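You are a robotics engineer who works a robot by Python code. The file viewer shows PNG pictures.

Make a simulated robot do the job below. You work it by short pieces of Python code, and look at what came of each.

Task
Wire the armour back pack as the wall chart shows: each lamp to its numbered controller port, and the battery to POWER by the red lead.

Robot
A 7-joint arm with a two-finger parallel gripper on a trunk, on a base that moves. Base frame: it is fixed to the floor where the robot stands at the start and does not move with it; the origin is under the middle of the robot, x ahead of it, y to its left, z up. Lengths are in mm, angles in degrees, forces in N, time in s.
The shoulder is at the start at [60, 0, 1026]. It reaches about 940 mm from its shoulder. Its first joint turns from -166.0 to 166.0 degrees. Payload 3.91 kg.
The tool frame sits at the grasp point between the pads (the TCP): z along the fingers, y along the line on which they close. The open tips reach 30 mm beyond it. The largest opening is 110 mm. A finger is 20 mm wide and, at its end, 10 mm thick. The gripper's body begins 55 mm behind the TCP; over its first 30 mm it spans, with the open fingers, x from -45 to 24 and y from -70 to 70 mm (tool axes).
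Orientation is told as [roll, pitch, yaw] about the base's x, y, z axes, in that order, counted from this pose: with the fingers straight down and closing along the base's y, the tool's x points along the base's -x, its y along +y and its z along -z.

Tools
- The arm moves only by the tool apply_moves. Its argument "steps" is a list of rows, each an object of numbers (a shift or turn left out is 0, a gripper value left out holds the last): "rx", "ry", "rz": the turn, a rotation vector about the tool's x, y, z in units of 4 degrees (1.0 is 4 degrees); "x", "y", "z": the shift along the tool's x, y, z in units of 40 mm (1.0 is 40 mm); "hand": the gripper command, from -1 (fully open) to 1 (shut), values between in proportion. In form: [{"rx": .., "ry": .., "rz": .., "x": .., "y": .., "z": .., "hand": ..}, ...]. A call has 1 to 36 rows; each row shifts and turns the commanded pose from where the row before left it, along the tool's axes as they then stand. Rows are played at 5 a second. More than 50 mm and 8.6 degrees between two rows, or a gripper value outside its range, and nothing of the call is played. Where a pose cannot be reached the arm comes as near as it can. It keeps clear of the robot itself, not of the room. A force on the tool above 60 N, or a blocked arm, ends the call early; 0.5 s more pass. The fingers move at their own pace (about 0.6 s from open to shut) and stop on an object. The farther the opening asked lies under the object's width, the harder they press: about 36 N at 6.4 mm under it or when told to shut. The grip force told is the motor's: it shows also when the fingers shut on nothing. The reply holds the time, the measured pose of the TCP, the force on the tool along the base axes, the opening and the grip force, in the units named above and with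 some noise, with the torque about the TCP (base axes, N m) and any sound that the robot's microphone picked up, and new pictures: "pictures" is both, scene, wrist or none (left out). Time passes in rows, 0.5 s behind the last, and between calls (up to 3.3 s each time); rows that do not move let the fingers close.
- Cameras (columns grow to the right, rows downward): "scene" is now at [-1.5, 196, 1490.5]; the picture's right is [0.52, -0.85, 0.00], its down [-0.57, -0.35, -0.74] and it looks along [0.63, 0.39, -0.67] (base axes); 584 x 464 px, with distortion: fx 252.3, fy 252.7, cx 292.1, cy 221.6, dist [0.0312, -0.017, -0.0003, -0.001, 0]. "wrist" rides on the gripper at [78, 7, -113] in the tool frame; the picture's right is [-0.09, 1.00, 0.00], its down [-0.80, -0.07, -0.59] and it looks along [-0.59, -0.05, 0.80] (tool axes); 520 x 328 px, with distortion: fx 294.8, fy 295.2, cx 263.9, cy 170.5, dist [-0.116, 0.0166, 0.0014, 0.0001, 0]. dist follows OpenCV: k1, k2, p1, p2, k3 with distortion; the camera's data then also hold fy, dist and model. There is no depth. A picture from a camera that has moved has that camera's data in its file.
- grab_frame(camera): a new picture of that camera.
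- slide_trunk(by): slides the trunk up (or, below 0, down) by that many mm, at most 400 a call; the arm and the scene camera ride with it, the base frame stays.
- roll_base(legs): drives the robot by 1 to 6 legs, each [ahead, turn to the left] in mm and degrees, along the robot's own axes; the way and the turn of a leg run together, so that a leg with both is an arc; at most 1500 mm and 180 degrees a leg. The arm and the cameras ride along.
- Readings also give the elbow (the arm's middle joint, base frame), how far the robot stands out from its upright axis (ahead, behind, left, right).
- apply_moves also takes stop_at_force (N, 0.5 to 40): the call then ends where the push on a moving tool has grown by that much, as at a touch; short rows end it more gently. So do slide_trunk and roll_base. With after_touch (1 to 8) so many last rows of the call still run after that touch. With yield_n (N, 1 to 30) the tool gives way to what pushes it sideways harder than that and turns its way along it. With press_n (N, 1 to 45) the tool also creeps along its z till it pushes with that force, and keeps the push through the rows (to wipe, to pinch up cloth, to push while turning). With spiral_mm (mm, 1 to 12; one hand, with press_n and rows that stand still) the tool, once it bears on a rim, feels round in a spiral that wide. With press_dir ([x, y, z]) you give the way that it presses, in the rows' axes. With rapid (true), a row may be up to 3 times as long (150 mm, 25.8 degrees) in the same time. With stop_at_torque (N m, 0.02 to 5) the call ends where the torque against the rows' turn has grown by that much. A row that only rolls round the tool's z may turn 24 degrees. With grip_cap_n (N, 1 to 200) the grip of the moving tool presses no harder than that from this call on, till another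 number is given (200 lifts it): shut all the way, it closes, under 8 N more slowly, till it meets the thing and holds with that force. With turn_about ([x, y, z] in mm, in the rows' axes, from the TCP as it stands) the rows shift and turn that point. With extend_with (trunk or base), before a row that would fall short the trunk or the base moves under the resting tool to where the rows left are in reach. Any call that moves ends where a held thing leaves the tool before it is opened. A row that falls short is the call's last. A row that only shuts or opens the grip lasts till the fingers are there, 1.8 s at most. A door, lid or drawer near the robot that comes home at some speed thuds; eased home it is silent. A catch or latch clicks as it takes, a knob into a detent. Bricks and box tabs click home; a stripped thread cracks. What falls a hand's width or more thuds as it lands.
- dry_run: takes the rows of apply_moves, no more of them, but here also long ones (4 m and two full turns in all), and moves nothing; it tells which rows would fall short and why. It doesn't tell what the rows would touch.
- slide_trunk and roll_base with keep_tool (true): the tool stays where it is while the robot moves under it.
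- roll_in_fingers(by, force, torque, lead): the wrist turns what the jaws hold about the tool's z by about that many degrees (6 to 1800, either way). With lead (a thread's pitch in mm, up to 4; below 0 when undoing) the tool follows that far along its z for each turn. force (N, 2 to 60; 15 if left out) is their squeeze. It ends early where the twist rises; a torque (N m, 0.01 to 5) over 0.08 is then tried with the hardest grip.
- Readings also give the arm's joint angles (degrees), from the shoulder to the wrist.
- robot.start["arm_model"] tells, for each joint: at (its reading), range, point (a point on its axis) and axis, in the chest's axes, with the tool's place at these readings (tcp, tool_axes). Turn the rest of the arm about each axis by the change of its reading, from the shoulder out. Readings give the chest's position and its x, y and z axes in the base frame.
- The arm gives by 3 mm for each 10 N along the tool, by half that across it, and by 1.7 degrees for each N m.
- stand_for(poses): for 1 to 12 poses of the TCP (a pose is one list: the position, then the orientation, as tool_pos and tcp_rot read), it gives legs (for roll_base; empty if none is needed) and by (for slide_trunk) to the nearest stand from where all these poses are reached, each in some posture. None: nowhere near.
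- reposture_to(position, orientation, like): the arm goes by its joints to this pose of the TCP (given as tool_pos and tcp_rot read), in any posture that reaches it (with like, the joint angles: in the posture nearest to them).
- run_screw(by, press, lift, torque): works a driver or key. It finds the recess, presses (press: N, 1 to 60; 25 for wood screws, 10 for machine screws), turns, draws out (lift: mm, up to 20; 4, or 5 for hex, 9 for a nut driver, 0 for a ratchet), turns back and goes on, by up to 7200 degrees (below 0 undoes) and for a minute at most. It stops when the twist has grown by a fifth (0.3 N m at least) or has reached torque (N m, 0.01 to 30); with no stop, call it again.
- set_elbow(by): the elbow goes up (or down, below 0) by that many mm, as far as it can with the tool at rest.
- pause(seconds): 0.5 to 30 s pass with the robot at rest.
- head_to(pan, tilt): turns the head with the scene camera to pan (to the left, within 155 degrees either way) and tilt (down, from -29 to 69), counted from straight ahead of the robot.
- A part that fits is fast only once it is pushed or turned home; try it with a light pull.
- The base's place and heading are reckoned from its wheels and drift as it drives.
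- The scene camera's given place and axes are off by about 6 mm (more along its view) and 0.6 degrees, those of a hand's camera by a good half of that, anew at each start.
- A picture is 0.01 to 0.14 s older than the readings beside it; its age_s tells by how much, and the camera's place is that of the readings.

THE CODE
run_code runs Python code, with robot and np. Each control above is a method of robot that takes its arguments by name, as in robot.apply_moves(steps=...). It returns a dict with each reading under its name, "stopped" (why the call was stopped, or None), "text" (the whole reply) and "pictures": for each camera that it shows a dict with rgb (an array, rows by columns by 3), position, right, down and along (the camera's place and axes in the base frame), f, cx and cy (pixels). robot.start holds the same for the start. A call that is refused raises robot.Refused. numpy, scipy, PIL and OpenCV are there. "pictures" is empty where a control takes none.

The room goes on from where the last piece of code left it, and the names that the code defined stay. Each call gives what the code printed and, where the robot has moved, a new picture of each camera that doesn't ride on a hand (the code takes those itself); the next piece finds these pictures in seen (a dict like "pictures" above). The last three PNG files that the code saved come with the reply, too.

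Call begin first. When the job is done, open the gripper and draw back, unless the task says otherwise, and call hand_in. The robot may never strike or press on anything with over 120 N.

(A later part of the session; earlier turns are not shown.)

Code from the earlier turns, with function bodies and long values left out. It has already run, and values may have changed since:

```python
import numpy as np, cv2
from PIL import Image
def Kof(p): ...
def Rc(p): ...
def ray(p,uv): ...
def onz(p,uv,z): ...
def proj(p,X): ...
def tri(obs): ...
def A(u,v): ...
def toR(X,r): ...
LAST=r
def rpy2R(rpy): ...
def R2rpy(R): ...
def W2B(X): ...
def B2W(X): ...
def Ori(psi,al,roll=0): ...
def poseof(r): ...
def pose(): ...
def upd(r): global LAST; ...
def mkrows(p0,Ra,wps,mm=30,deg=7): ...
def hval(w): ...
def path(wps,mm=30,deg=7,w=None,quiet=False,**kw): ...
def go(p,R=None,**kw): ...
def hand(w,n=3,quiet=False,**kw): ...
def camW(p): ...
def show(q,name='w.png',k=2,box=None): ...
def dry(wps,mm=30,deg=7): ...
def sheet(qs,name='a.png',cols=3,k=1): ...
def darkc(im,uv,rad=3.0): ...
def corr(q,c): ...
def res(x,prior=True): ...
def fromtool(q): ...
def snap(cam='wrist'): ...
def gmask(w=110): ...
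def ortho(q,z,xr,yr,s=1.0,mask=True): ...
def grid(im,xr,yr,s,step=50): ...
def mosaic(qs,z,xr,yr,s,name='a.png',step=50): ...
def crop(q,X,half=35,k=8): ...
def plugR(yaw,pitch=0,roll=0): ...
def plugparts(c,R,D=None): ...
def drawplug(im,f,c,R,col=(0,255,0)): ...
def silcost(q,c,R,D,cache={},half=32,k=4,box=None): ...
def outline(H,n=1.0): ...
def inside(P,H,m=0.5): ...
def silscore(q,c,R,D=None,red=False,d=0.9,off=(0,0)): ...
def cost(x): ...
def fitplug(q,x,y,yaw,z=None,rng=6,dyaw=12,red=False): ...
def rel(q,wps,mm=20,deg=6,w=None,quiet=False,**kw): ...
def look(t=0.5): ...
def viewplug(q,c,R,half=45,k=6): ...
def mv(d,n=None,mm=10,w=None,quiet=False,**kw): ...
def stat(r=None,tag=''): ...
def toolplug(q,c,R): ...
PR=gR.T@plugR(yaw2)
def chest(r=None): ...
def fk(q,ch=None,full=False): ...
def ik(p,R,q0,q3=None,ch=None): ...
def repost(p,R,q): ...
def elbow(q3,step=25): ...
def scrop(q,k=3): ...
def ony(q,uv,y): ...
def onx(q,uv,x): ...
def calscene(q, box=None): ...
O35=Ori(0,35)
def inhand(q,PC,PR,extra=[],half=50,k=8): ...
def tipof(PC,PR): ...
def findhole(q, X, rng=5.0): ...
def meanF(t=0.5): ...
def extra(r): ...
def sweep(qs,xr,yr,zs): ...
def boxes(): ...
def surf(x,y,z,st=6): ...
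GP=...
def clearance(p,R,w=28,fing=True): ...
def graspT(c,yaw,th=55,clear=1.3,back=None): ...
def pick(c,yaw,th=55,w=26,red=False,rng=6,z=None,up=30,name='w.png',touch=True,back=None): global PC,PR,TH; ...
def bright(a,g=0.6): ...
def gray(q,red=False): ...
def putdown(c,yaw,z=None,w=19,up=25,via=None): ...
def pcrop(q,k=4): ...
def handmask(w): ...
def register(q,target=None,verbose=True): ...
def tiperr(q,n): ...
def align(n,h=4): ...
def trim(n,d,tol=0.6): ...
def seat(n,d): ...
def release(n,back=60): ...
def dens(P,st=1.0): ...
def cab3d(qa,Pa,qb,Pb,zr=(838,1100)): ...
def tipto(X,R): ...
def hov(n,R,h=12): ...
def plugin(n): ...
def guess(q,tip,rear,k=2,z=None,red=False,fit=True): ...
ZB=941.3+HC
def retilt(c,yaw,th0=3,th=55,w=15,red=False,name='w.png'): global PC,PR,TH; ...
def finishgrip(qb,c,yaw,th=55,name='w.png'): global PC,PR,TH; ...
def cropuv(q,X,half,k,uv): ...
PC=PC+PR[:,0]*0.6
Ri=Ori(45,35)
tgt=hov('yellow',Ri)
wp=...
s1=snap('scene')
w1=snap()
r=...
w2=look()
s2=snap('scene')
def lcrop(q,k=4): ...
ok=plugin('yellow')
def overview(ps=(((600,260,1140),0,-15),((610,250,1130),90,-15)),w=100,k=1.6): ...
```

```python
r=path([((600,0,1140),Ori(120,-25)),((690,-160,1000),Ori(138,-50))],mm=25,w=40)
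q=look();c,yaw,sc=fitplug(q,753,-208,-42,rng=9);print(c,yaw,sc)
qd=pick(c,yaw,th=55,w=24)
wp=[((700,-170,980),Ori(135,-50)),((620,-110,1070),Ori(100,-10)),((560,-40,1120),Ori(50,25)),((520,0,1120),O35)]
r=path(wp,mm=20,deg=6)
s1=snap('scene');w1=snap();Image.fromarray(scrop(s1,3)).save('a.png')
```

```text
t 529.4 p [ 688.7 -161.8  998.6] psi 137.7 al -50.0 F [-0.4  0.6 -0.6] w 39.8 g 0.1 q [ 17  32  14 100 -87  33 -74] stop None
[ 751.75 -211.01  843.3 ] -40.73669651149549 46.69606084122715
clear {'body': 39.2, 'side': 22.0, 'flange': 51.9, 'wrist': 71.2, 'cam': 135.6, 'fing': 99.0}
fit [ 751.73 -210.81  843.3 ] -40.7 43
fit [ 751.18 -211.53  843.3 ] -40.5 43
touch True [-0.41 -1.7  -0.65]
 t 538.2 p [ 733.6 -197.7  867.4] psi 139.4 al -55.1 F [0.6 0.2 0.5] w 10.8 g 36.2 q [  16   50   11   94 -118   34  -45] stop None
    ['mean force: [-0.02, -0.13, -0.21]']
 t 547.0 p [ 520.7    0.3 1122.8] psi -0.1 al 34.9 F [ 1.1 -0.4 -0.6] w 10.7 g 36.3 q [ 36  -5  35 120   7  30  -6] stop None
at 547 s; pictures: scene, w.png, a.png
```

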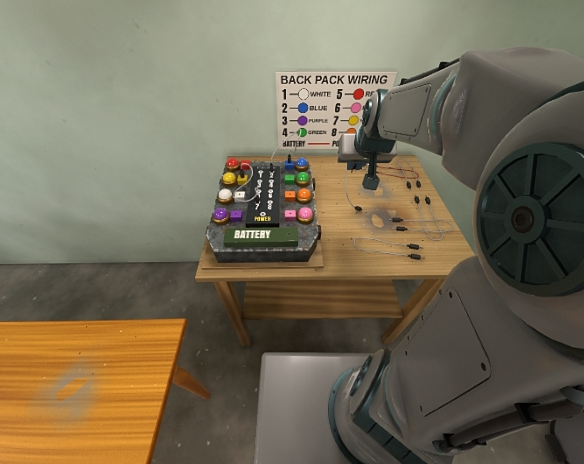

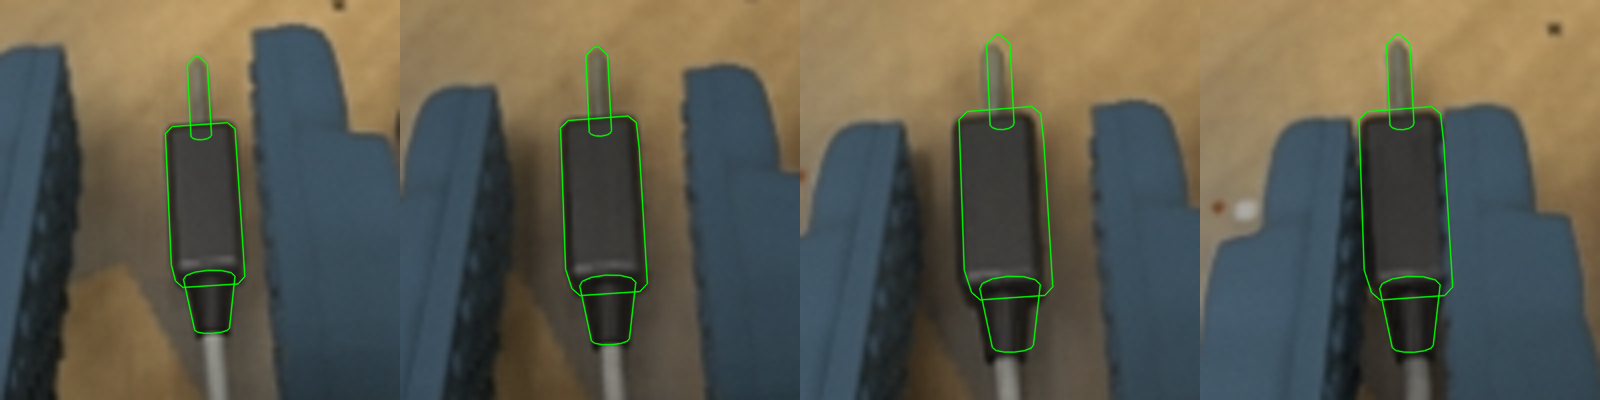

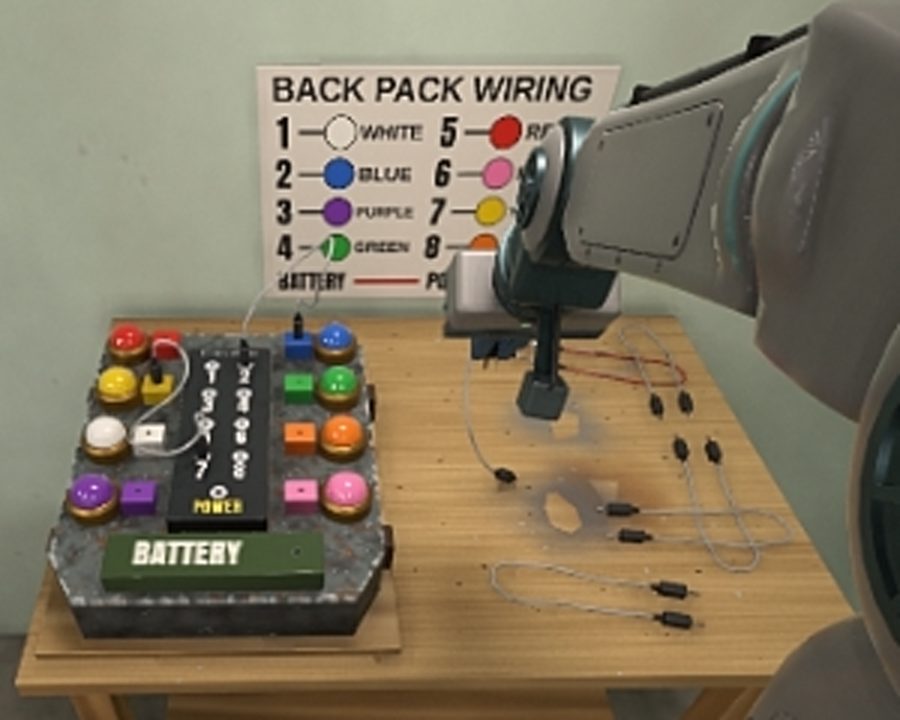

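```python
PC=PC-PR[:,0]*0.8
Ri=Ori(-30,35);tgt=hov('p1',Ri);print(clearance(hov('p1',Ri,-15),Ri,18))
r=path([((490,120,1100),Ori(-10,35)),((520,220,1080),Ri)],mm=15);s1=snap('scene');w1b=snap()
r=path([((620,275,1060),Ri),(tgt+[0,0,35],Ri),(tgt,Ri)],mm=12,stop_at_force=4)
w2=look();s2=snap('scene')
sheet([scrop(s1,2.5),scrop(s2,2.5)],cols=2);sheet([w1,w1b,w2],'w.png',cols=3,k=1)
```

```text
{'body': 39.7, 'side': 64.7, 'flange': 64.9, 'wrist': 97.0, 'cam': 48.7, 'fing': 2.8}
 t 550.9 p [ 519.7  219.7 1077.8] psi -29.8 al 34.9 F [-0.2  0.3 -0.2] w 10.7 g 36.2 q [ 91 -27 114 105  -7  44  63] stop None
 t 560.5 p [ 696.4  274.1 1005.4] psi -30.3 al 35.3 F [-0.5  0.7  0.5] w 10.7 g 35.4 q [122 -54 127  68  14  51  52] stop None
at 561 s; pictures: scene, a.png, w.png
```

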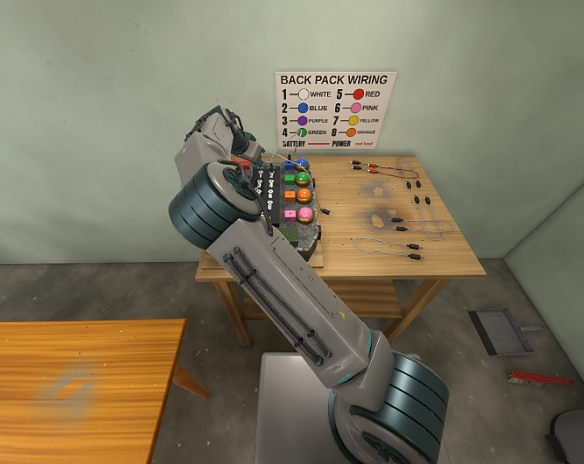

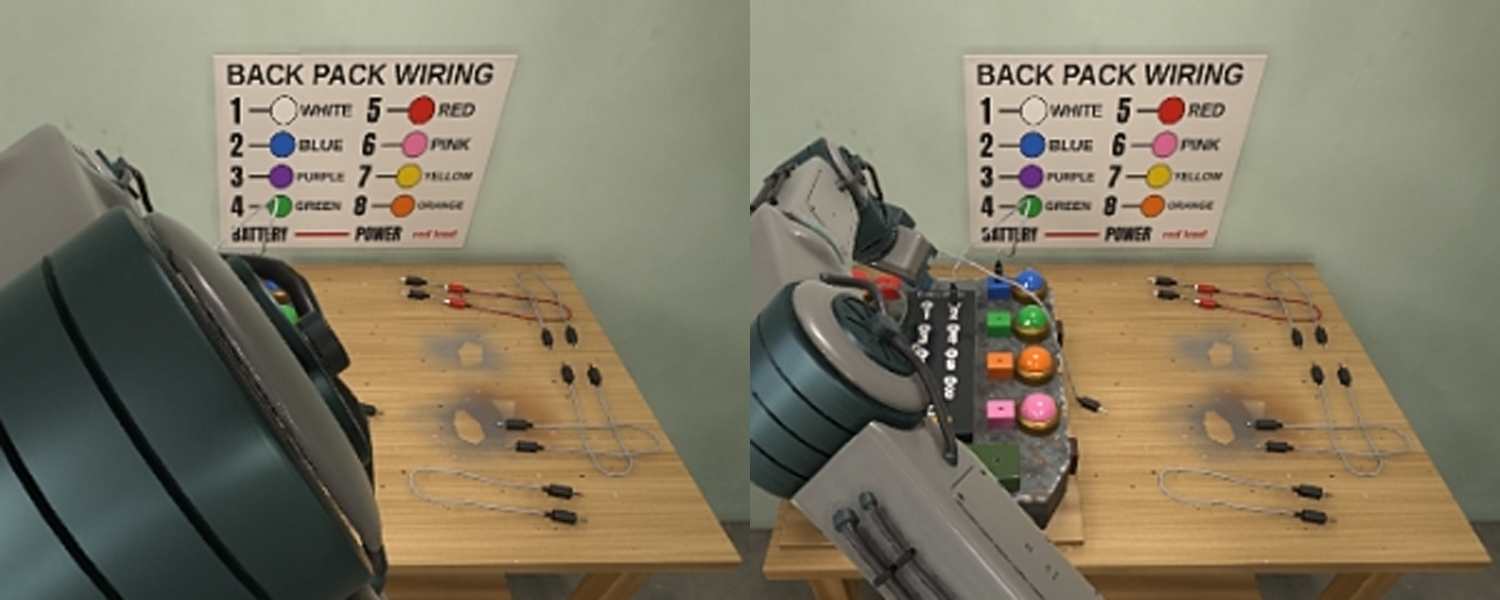

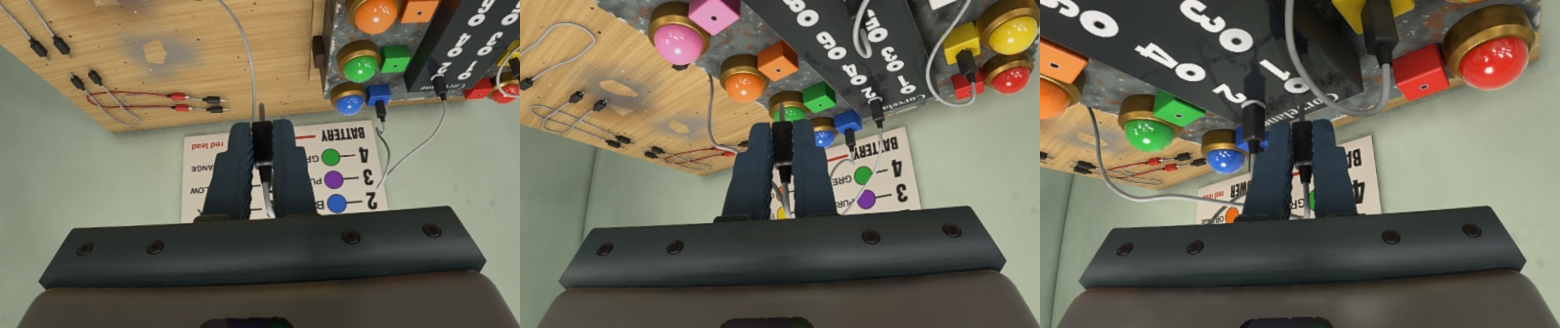

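```python
print(B2W(LAST['elbow']))
d=align('p1');d=trim('p1',d)
```

```text
[ 253.28  257.17 1228.4 ]
reg [-2.04 -0.1  -1.44  0.01 -0.1  -0.11] {'green': 0.7, 'orange': 0.3, 'p1': 0.1, 'p3': 0.1, 'p4': 0.1, 'p6': 0.4, 'red': 0.4}
err [ -1.19  -1.11 -12.09]
reg [-1.87  0.59 -1.25  0.03 -0.15 -0.02] {'green': 0.8, 'orange': 0.2, 'p1': 0.2, 'p3': 0.0, 'p4': 0.2, 'p6': 0.4, 'red': 0.3}
err [ 0.52  0.1  -3.85]
at 563 s; pictures: scene, w.png
```

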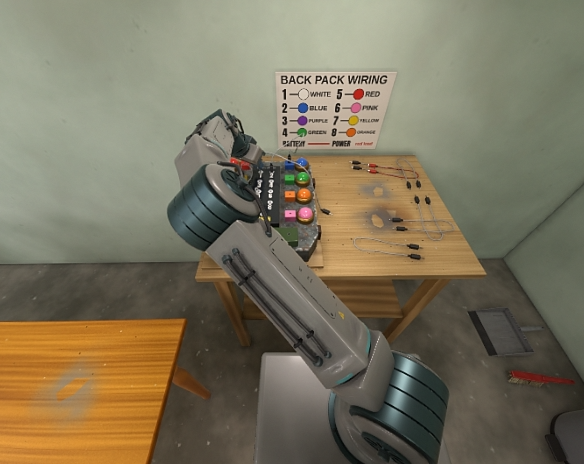

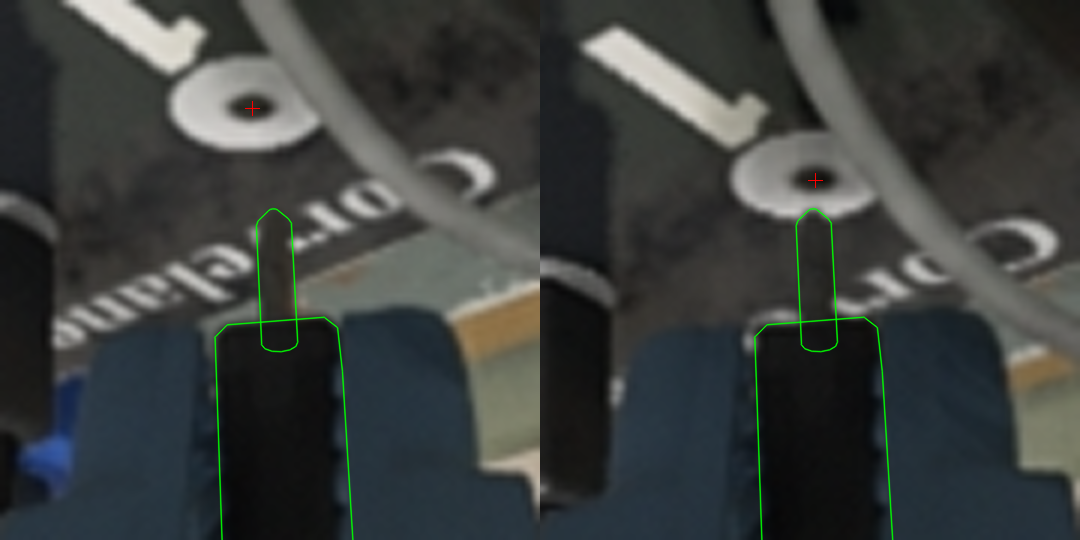

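```python
ok=seat('p1',d);print(ok)
if ok:
    release('p1');qa=look();show(qa,'a.png',1.2)
    r=go((600,150,1230),Ori(0,15),mm=20,stop_at_force=4)
    qn=np.array(LAST['joint angles']);p_,R_=np.array((620,0,1200.)),Ori(60,0)
    q,e=ik(p_,R_,[10,25,15,65,-10,85,-50],15);print(q,e)
    T_=[fk(qn+(q-qn)*t)[0] for t in np.linspace(0,1,11)];print(np.array(T_).round())
```

```text
t 565.9 p [696.2 273.5 991.4] psi -30.3 al 35.4 F [ 0.1 -1.2  0.8] w 10.7 g 36.1 q [121 -55 127  70  15  49  52] stop stopped in row 7: the force on the tool changed by as much as was asked; the commanded pose now lies on the row's line, as far along as the tool got
first True [ 0.63 -0.96  0.58] depth 1.7
8 ['heard: snap'] [ 0.46 -1.    8.88]
[(1.9, 2.4), (4.0, 2.3), (7.3, 2.9), (7.3, 3.9), (7.8, 6.3), (9.9, 8.2), (10.0, 10.0), (11.4, 11.5), (14.5, 8.9), (15.3, 9.3), (15.4, 13.0), (15.5, 14.8), (15.6, 18.3)] [ 0.83  1.07 18.31]
pull [ 0.08 -0.91 -3.72] depth 14.7
True
 t 596.1 p [ 599.9  149.2 1229.6] psi 0.1 al 15.1 F [ 0.5  0.4 -0.6] w 17.8 g 0.0 q [128 -27 123  68  23  81   1] stop None
[  8.12  28.87  15.    57.8   -7.2   94.11 -55.52] 3.6648198060830823e-05
[[ 600.  149. 1229.]
 [ 563.  150. 1302.]
 [ 528.  135. 1361.]
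 [ 502.  105. 1402.]
 [ 490.   67. 1423.]
 [ 494.   27. 1422.]
 [ 511.   -5. 1401.]
 [ 539.  -25. 1364.]
 [ 570.  -31. 1314.]
 [ 598.  -21. 1257.]
 [ 620.    0. 1200.]]
at 596 s; pictures: scene, w.png, a.png
```

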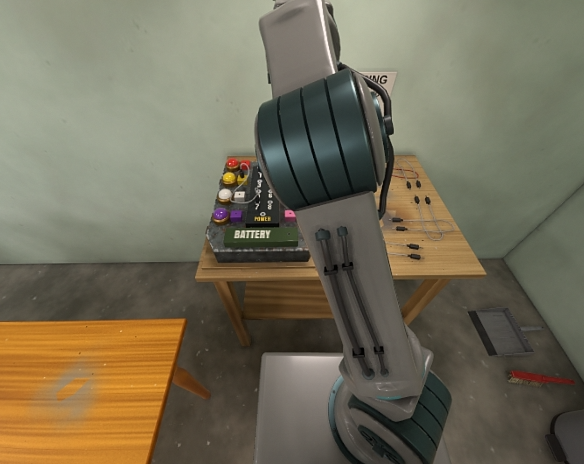

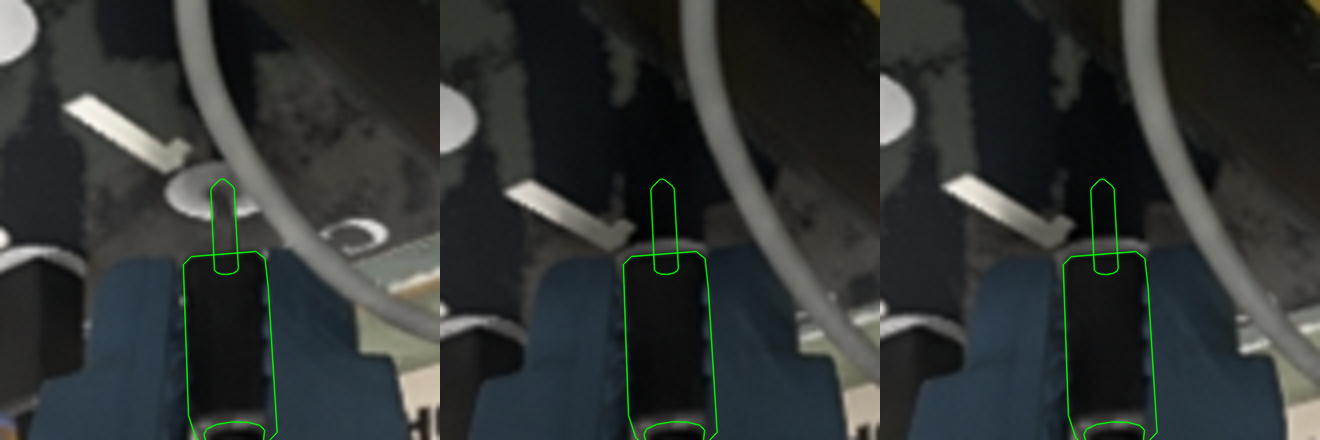

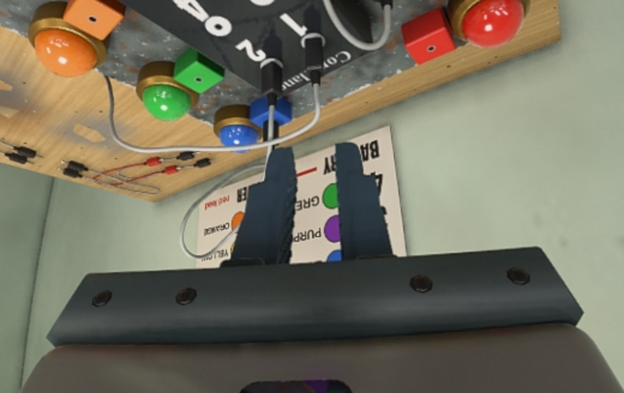

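```python
try:
    r=repost(p_,R_,q);stat()
except robot.Refused as e_: print(e_)
r=go((610,0,1030),Ori(75,0),w=40);qa=look();show(qa,'w.png',2)
```

```text
t 600.9 p [ 619.    -0.5 1200. ] psi 60.2 al 0.1 F [ 0.5 -0.1 -0.3] w 17.8 g 0.0 q [  9  29  17  58  -8  94 -55] stop None
 t 602.6 p [ 610.3   -1.8 1031.3] psi 74.9 al -0.1 F [0.1 0.7 0.9] w 39.6 g 0.1 q [ 11  30  16  84  -9  67 -68] stop None
at 603 s; pictures: scene, w.png
```

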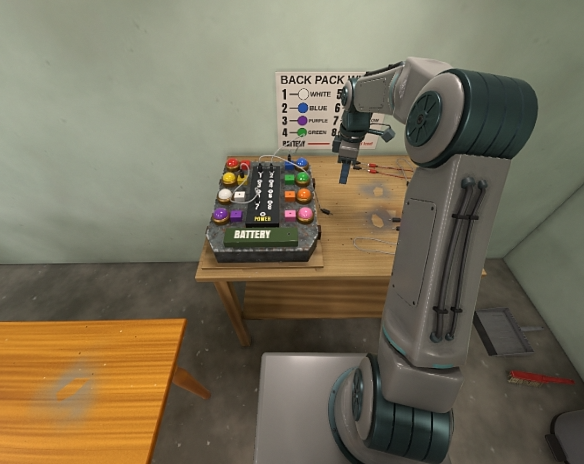

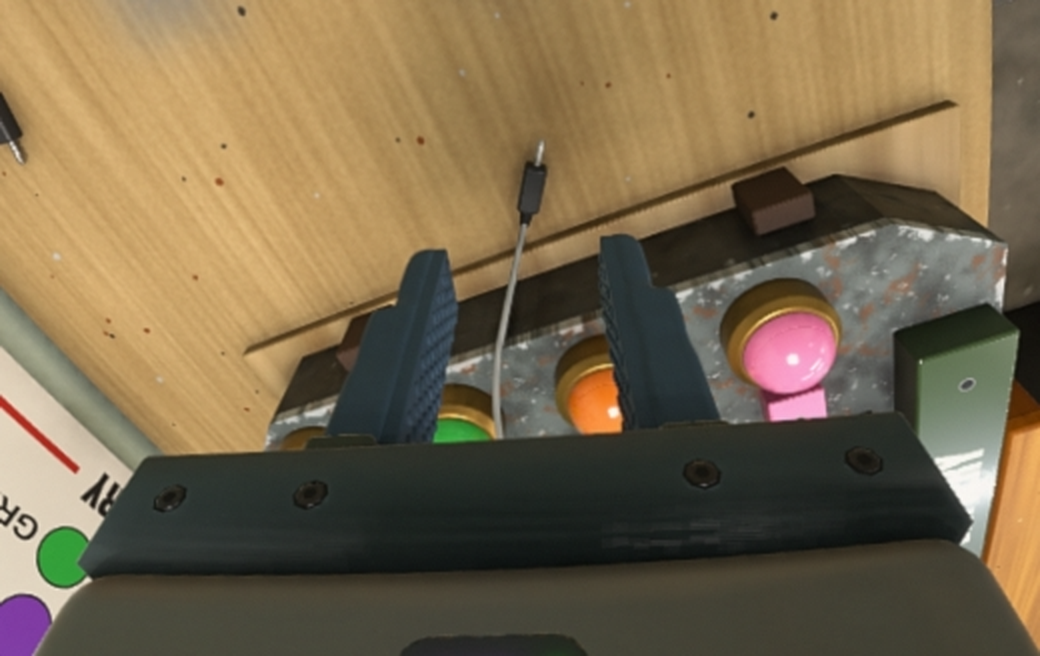

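```python
c,yaw=guess(qa,(542,142),(525,223))
r=upd(robot.slide_trunk(by=70));stat()
gp,gR=graspT(c,yaw,0);go(gp+[0,0,120],gR,quiet=True)
qd=pick(c,yaw,th=0,w=24)
R_=pose()[1]
r=mv([0,10,90],mm=12,stop_at_force=4,quiet=True)
r=path([((590,70,1040),R_),((500,170,1040),Ori(75,0)),((490,215,1010),Ori(85,0))],mm=15,stop_at_force=4)
print(ik(*graspT((452,208,ZB),-130,55),[-20,48,24,81,-22,110,0],20))
putdown((452,208),-130,z=ZB,w=15,up=0)
qa=look();show(qa,'a.png',1.5)
```

```text
len 46.6 [621.93  38.03 843.3 ] -121.4
[622.05  37.14 843.3 ] -121.9 48
 t 604.5 p [ 612.    -0.1 1102.2] psi 74.8 al 0.0 F [ 0.   0.  -0.5] w 39.6 g 0.0 q [ 11  30  17  84  -9  68 -68] stop None
clear {'body': 5.9, 'side': -5.4, 'flange': 18.3, 'wrist': 70.0, 'cam': 101.1, 'fing': 9.8}
Traceback (most recent call last):
  File "code74", line 5, in <module>
    qd=pick(c,yaw,th=0,w=24)
  File "code41", line 6, in pick
    assert min(v for k,v in cl.items() if k!='fing')>3
           ^^^^^^^^^^^^^^^^^^^^^^^^^^^^^^^^^^^^^^^^^^^
AssertionError
at 606 s; pictures: scene
```

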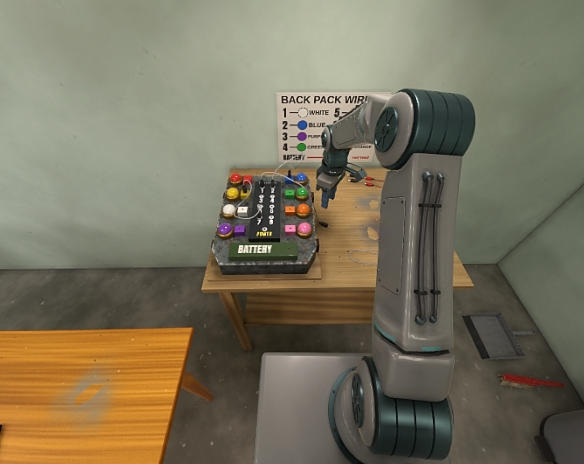

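```python
GP['side']=surf((-45,-24),(-26,26),(-100,-55))
TH_=-10
print(clearance(*graspT(c,yaw,TH_),w=24))
qd=pick(c,yaw,th=TH_,w=24)
R_=pose()[1]
r=mv([0,0,90],mm=12,stop_at_force=4,quiet=True)
r=path([((590,70,1040),R_),((500,170,1040),Ori(75,10)),((490,215,1010),Ori(85,10))],mm=15,stop_at_force=4)
print(ik(*graspT((452,208,ZB),-130,55),[-20,48,24,81,-22,110,0],20))
putdown((452,208),-130,z=ZB,w=15,up=0)
qa=look();show(qa,'a.png',1.5)
```

```text
{'body': 16.5, 'side': 17.7, 'flange': 36.7, 'wrist': 80.7, 'cam': 105.3, 'fing': 9.8}
clear {'body': 16.5, 'side': 17.7, 'flange': 36.7, 'wrist': 80.7, 'cam': 105.3, 'fing': 9.8}
fit [623.44  37.89 843.3 ] -121.4 35
fit [621.83  37.39 843.3 ] -121.9 33
touch True [ 0.26 -1.43  1.06]
 t 614.0 p [619.2  30.  872.7] psi 58.6 al 10.0 F [ 0.7  0.4 -0.5] w 11.0 g 36.4 q [ 11  47  16  97  -6  32 -54] stop None
    ['mean force: [-0.05, -0.21, 0.09]']
 t 630.9 p [ 490.4  216.9 1009.6] psi 84.6 al 9.8 F [ 0.7 -1.1  0.1] w 11.0 g 36.0 q [  0  26  28 110  -6  41 -55] stop None
(array([-23.09,  56.66,  20.  ,  75.15, -23.13, 106.79,  -1.74]), np.float64(1.3288441890910794e-05))
 t 635.0 p [449.1 203.2 972.9] psi 50.3 al 10.1 F [-0.5  0.9  1. ] w 11.0 g 36.0 q [-11  22  17 123  -4  27 -20] stop stopped in row 11: the force on the tool changed by as much as was asked; the commanded pose now lies on the row's line, as far along as the tool got
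down True [ 0.66 -0.16 -0.84]
at 637 s; pictures: scene, w.png, a.png
```

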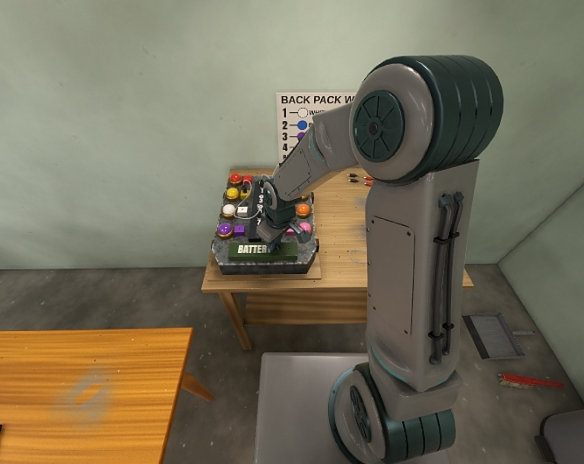

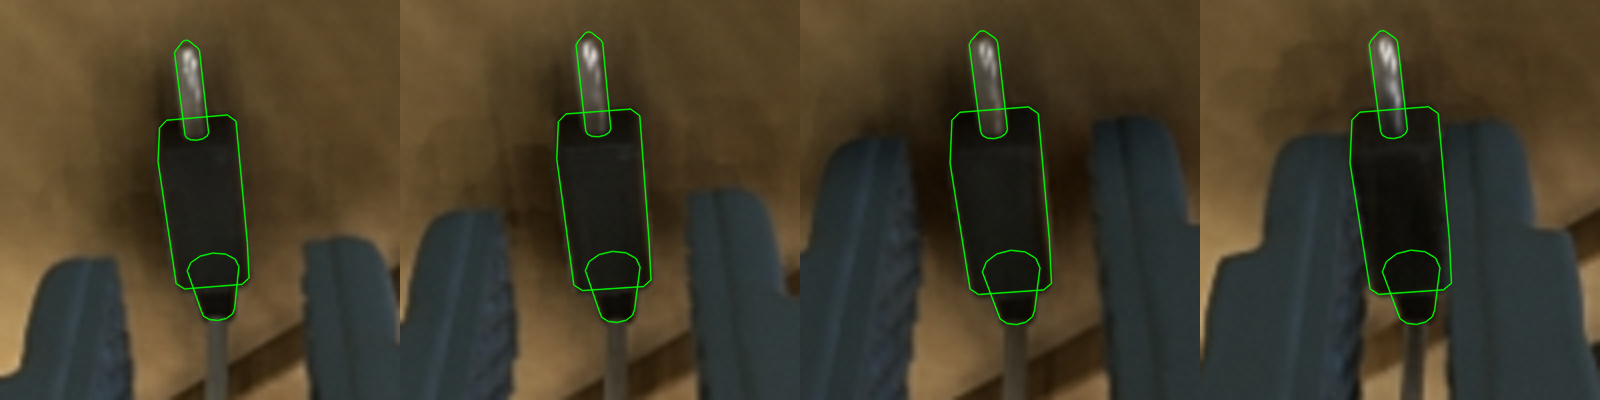

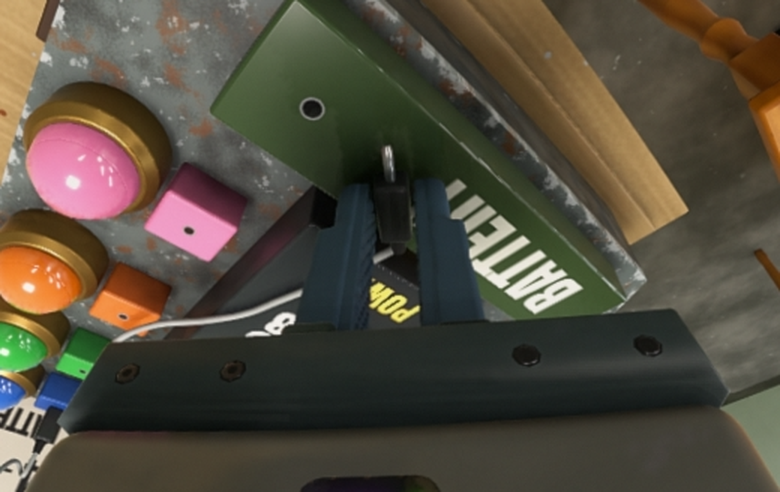

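```python
c,yaw=guess(qa,(388,147),(398,250),k=1.5,z=ZB,fit=False)
c=np.array([450.,205.5,ZB])
qb,c2,yaw2=retilt(c,-130,th0=-10,w=15)
def big(q,X,half=50,k=8,name='a.png',g=0.7):
    im,f_=crop(q,X,half,k);Image.fromarray(bright(im,g)).save(name)
big(qb,c2)
```

```text
len 47.9 [452.55 208.97 946.9 ] -130.8
{'body': 14.4, 'side': 15.9, 'flange': 15.9, 'wrist': 58.5, 'cam': 109.3, 'fing': 1.8}
fit [451.63 205.94 946.9 ] -140.3 20
at 644 s; pictures: scene, w.png, a.png
```

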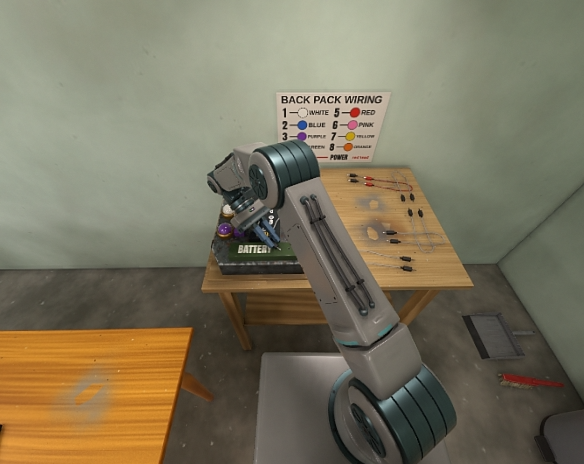

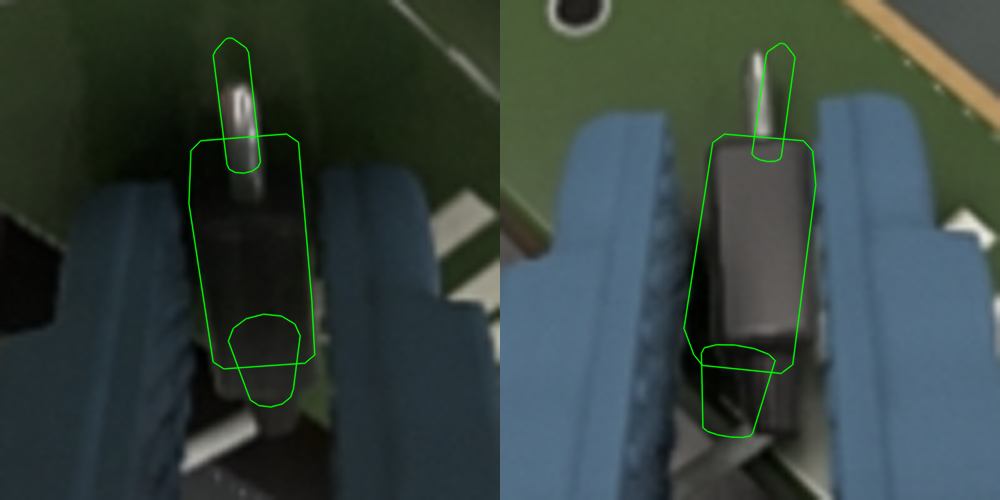

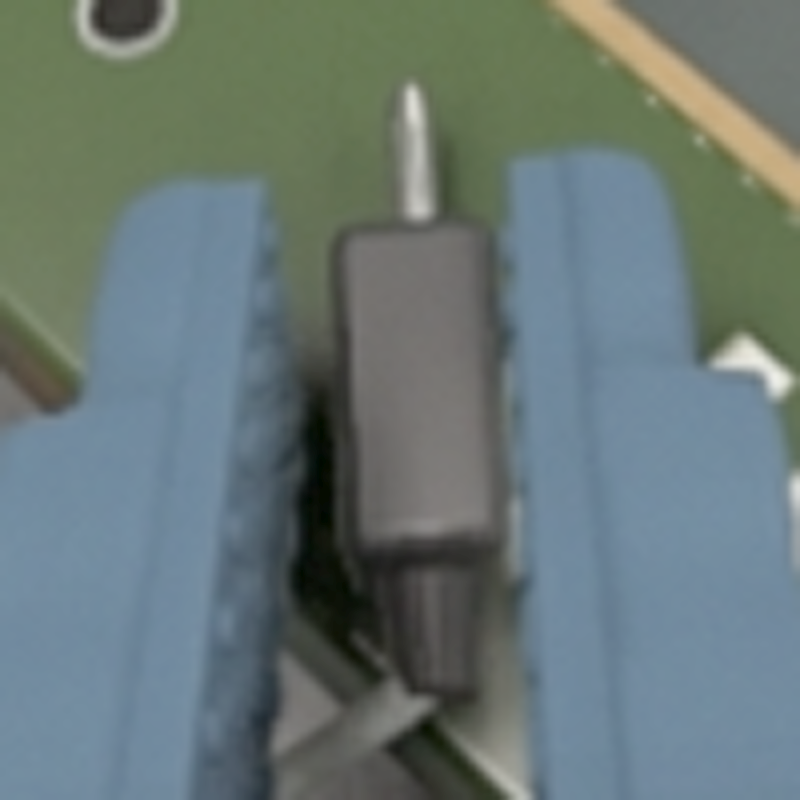

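```python
t_=cropuv(qb,c2,50,8,(410,78));r_=cropuv(qb,c2,50,8,(440,697))
c5,yaw5=guess(qb,t_,r_,k=1,z=ZB,fit=False)
qd=finishgrip(qb,c5,-130)
Ri=Ori(70,35);tgt=hov('white',Ri);print(clearance(hov('white',Ri,-15),Ri,18))
wp=[((470,215,1050),Ori(55,-40)),((480,215,1080),Ori(65,0)),((520,240,1075),Ri),((590,290,1050),Ri),(tgt+[0,0,20],Ri),(tgt,Ri)]
r=path(wp,mm=15,stop_at_force=4)
w2=look();show(w2,'a.png',1.6)
```

```text
len 48.6 [450.83 207.46 946.9 ] -130.3
d [ 1.36  3.27 -3.75]
touch True [-1.38 -0.26 -1.95]
 t 647.9 p [464.8 223.4 967. ] psi 49.8 al -54.8 F [-0.   0.3  0. ] w 10.8 g 36.0 q [-30  55   7  76 -16 104  -8] stop None
    ['mean force: [-0.2, 0.09, -0.13]']
{'body': 21.5, 'side': 57.9, 'flange': 57.3, 'wrist': 112.2, 'cam': 51.6, 'fing': 3.4}
 t 661.6 p [601.3 301.5 995.2] psi 70.0 al 34.5 F [ 1.2  0.  -0.5] w 10.8 g 35.8 q [ -2  40  27  97  21  25 -68] stop None
at 662 s; pictures: scene, w.png, a.png
```

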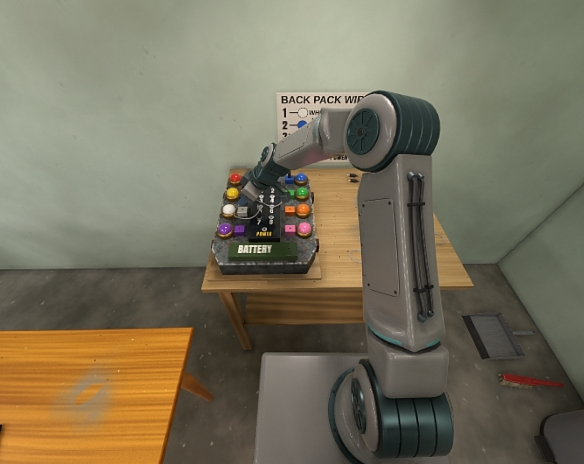

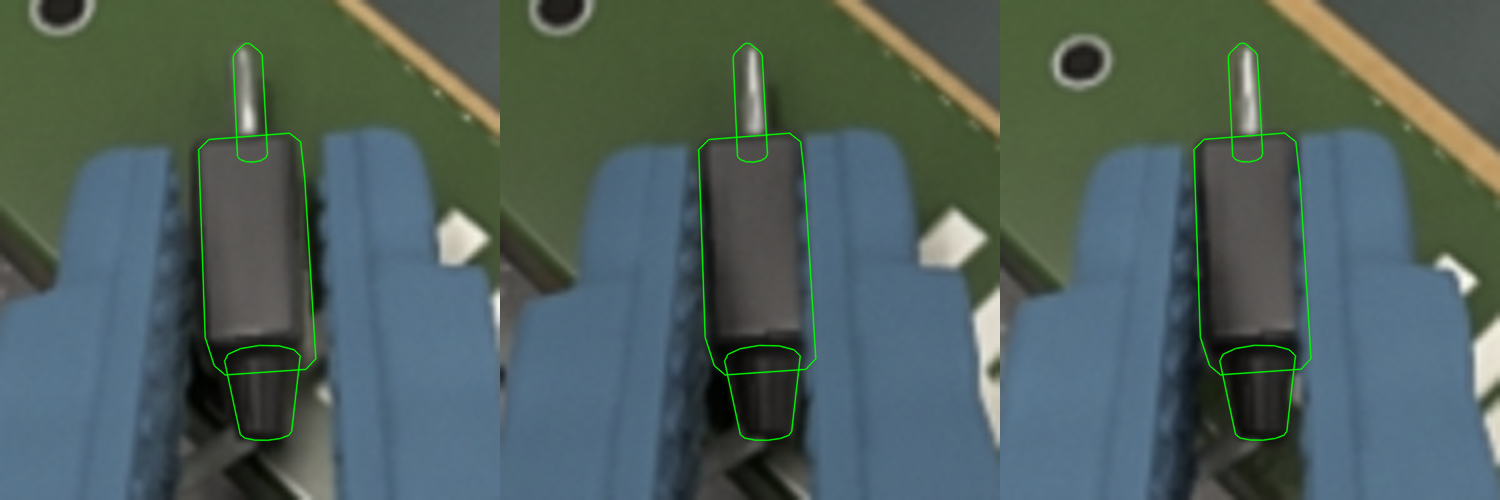

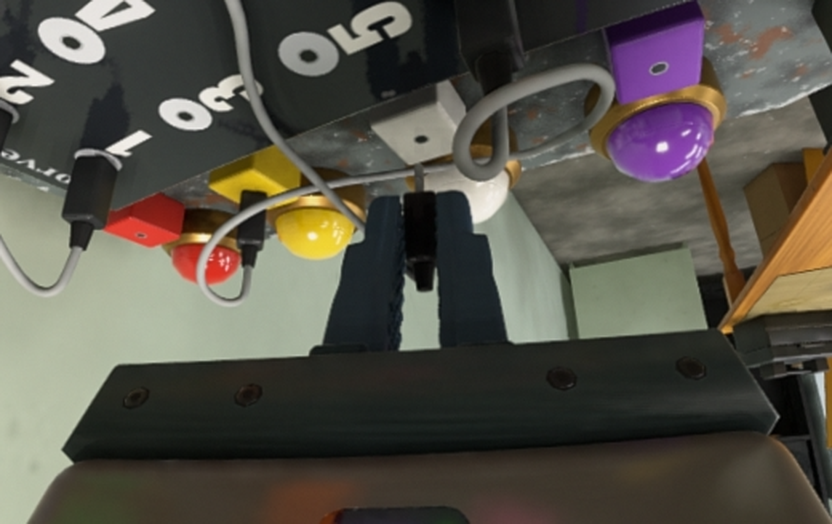

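```python
ok=plugin('white');print(ok)
if ok:
    import shutil;shutil.copy('w.png','a.png')
    release('white');stat()
    qa,qb=overview((((610,230,1160),90,-15),((610,240,1160),0,-15)))
```

```text
reg [-0.77 -0.78 -1.38 -0.06  0.09  0.01] {'p3': 0.2, 'p4': 0.1, 'p5': 0.3, 'purple': 0.1, 'red': 0.2, 'white': 0.1}
err [ -1.83  -0.29 -10.08]
reg [-0.69 -1.57  0.25 -0.03  0.13 -0.06] {'p3': 0.2, 'p4': 0.1, 'p5': 0.3, 'purple': 0.1, 'red': 0.2, 'white': 0.0}
err [-0.52 -0.65 -4.52]
trim [ 0.46  0.3  -4.44]
 t 667.5 p [599.9 301.6 984.3] psi 70.0 al 34.7 F [-0.4  0.6 -0.1] w 10.8 g 35.9 q [ -1  41  28  98  21  23 -68] stop stopped in row 7: the force on the tool changed by as much as was asked; the commanded pose now lies on the row's line, as far along as the tool got
first True [0.84 0.68 1.05] depth 1.9
8 ['heard: snap'] [-0.24  1.23  9.19]
[(4.5, 2.1), (5.8, 3.6), (6.5, 2.9), (8.8, 4.3), (10.1, 5.9), (10.6, 8.7), (11.0, 10.7), (12.5, 10.3), (15.6, 9.2), (15.9, 10.6), (16.0, 14.6), (16.0, 16.4)] [-1.06 -0.3  16.44]
pull [-1.21 -0.19 -4.86] depth 16.2
True
 t 688.2 p [ 589.1  270.1 1071.5] psi 69.9 al 34.5 F [-0.1 -1.  -0.3] w 17.7 g 0.1 q [  4  30  30  98  21  34 -66] stop None
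at 694 s; pictures: scene, a.png, w.png
```

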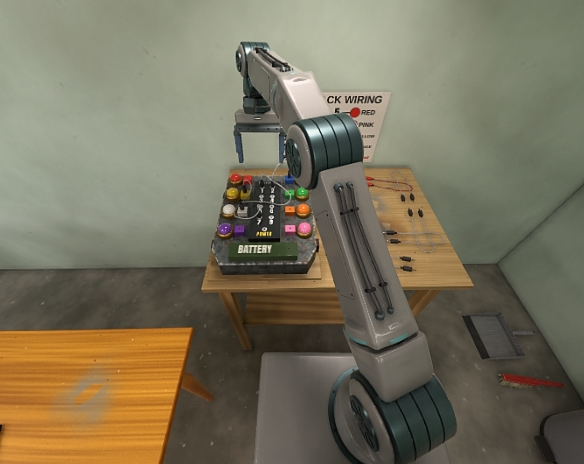

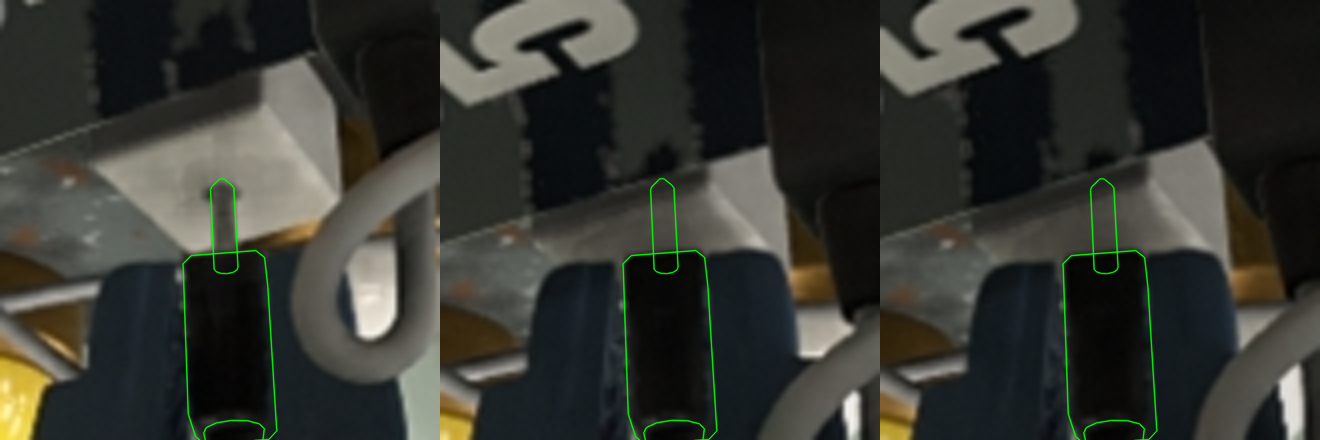

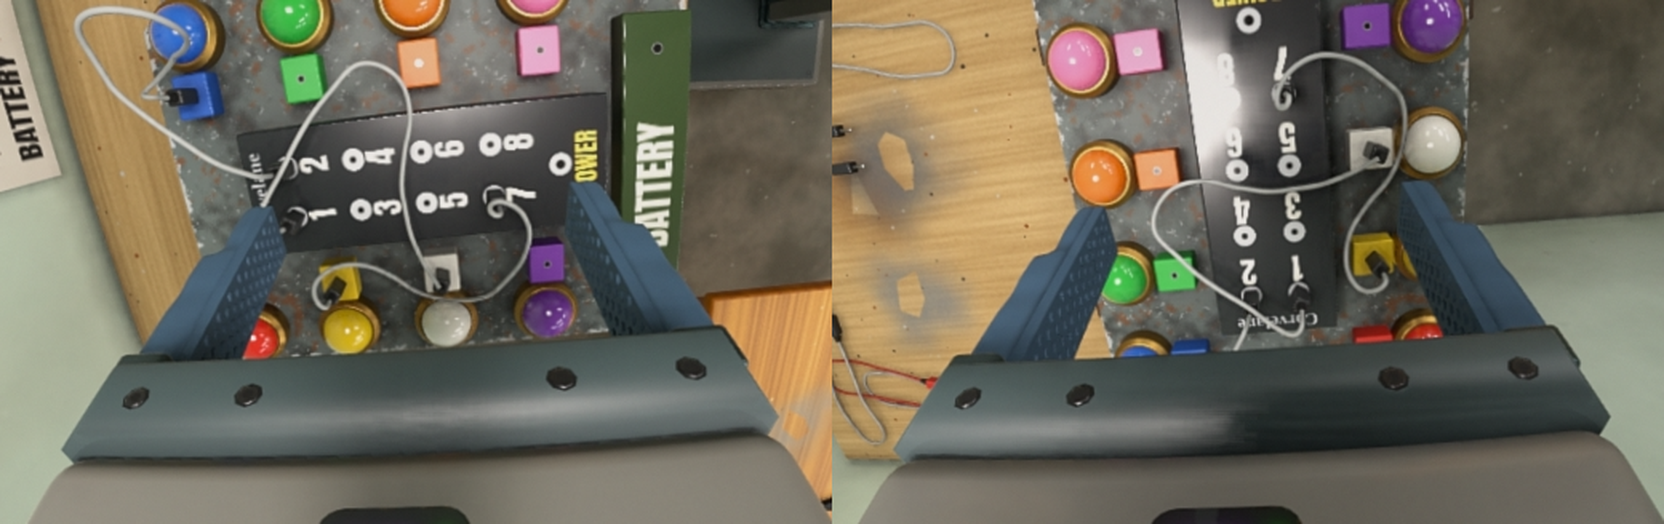

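```python
Pa=np.array([(415,255),(404,205),(406,150),(408,105),(393,72),(368,63),(342,76),(318,112),(295,155),(275,190)])/1.6-.2
Pb=(np.array([(1385,158),(1350,178),(1300,188),(1250,189),(1215,184),(1185,186),(1163,198),(1155,218),(1163,243),(1190,266),(1230,297),(1270,325),(1295,335),(1303,322)])-[832,0])/1.6-.2
C=cab3d(qa,Pa,qb,Pb,(925,1020));print(C)
```

```text
[[628.18 303.05 936.     0.06]
 [632.91 262.25 935.     0.11]
 [626.37 219.58 947.     0.12]
 [621.39 188.57 956.     0.04]
 [630.19 165.93 945.5    0.5 ]
 [646.27 158.56 948.5    0.02]
 [663.16 165.64 959.     0.  ]
 [680.42 186.95 968.5    0.13]
 [695.39 211.67 985.5    0.1 ]
 [711.11 232.18 990.5    0.06]]
at 694 s; pictures: none, as the robot has not moved
```

```python
Rg=Ori(0,10,10);print(Rg[:,2])
g=np.array([650,160,939.]);print(clearance(tipto(g,Rg),Rg,18))
go(tipto(g-Rg[:,2]*70,Rg),Rg,w=22,quiet=True)
r=go(tipto(g,Rg),Rg,mm=5,stop_at_force=3);q1=look()
r=hand(0,n=6,grip_cap_n=8);q2=snap()
wps=[((655,165,990),Ori(0,10,10)),((662,185,1050),Ori(0,12,10)),((680,250,1095),Ori(0,15,0)),((698,330,1070),Ori(0,22,-8)),((710,380,1015),Ori(0,28,-12)),((712,385,985),Ori(0,28,-12))]
wp=[(tipto(X,R_),R_) for X,R_ in wps]
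print(dry(wp));print(clearance(*wp[-1],4))
if LAST['gripper_width']>1.2:
    r=path(wp,mm=10,deg=5,stop_at_force=3.5);q3=look()
sheet([q1,q2,q3],'w.png',cols=3)
```

```text
[ 0.17  0.17 -0.97]
{'body': 55.0, 'side': 69.9, 'flange': 97.6, 'wrist': 149.4, 'cam': 93.7, 'fing': 2.7}
 t 699.4 p [645.  154.2 968.8] psi 1.6 al 10.2 F [ 0.   0.1 -0.2] w 21.5 g 0.0 q [-10  40   3  90  10  38   4] stop None
 t 702.2 p [646.2 154.3 968.1] psi 1.6 al 10.2 F [-0.7  0.7  0.9] w 3.1 g 10.1 q [-10  40   3  90  10  38   4] stop None
    ['mean force: [0.02, 0.35, 0.24]']
every row is in reach
{'body': 92.4, 'side': 111.9, 'flange': 121.4, 'wrist': 164.0, 'cam': 102.6, 'fing': 25.9}
 t 719.0 p [ 697.2  390.2 1013.1] psi -5.7 al 29.1 F [-0.   0.5  0.9] w 3.1 g 10.5 q [-44  61 -15  46 -15  61  47] stop None
at 720 s; pictures: scene, w.png
```

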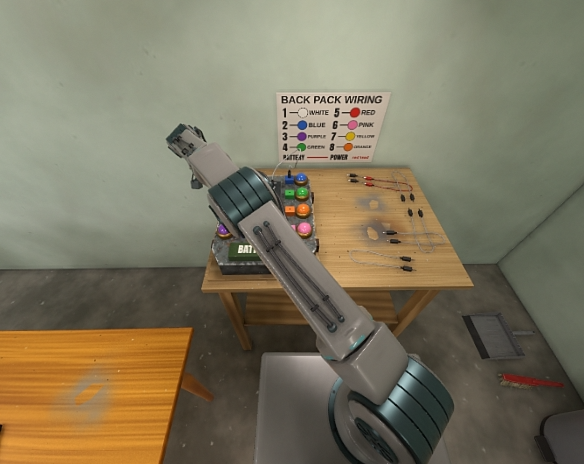

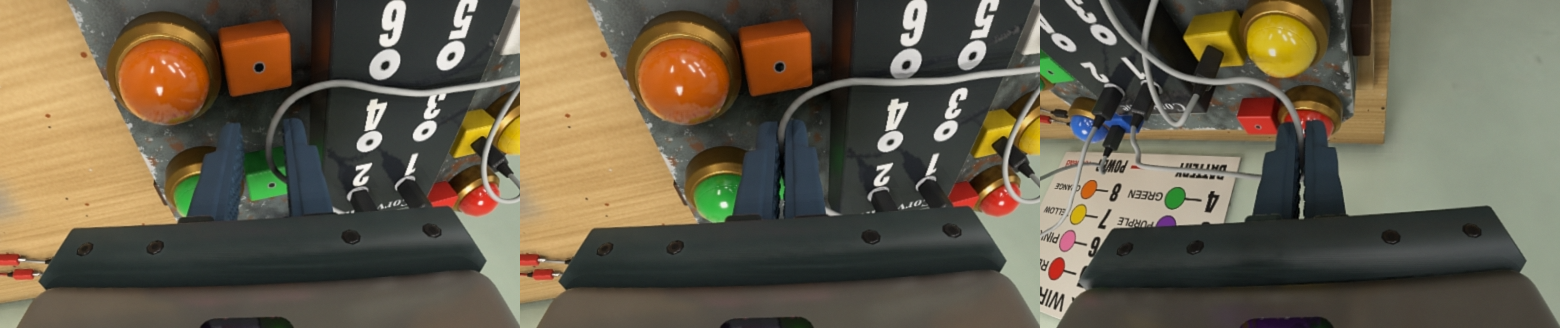

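```python
hand(14,grip_cap_n=200,quiet=True)
r=mv(-pose()[1][:,2]*60+[0,10,0],mm=8,stop_at_force=3);q1=look()
if not r['stopped']:
    r=mv([-30,0,70],mm=10,stop_at_force=3)
show(q1,'a.png',1.2)
if not r['stopped']: qa,qb=overview((((610,240,1170),0,-15),((610,230,1170),90,-15)))
```

```text
t 723.8 p [ 670.   413.9 1064.2] psi -5.7 al 29.1 F [-0.7 -1.1 -0.2] w 14.1 g 0.0 q [-47  58 -15  44 -16  66  48] stop None
 t 727.8 p [ 640.5  412.5 1133.5] psi -5.7 al 29.1 F [ 0.8  0.2 -0.6] w 14.1 g 0.0 q [-50  51 -16  46 -16  72  47] stop None
at 734 s; pictures: scene, a.png, w.png
```

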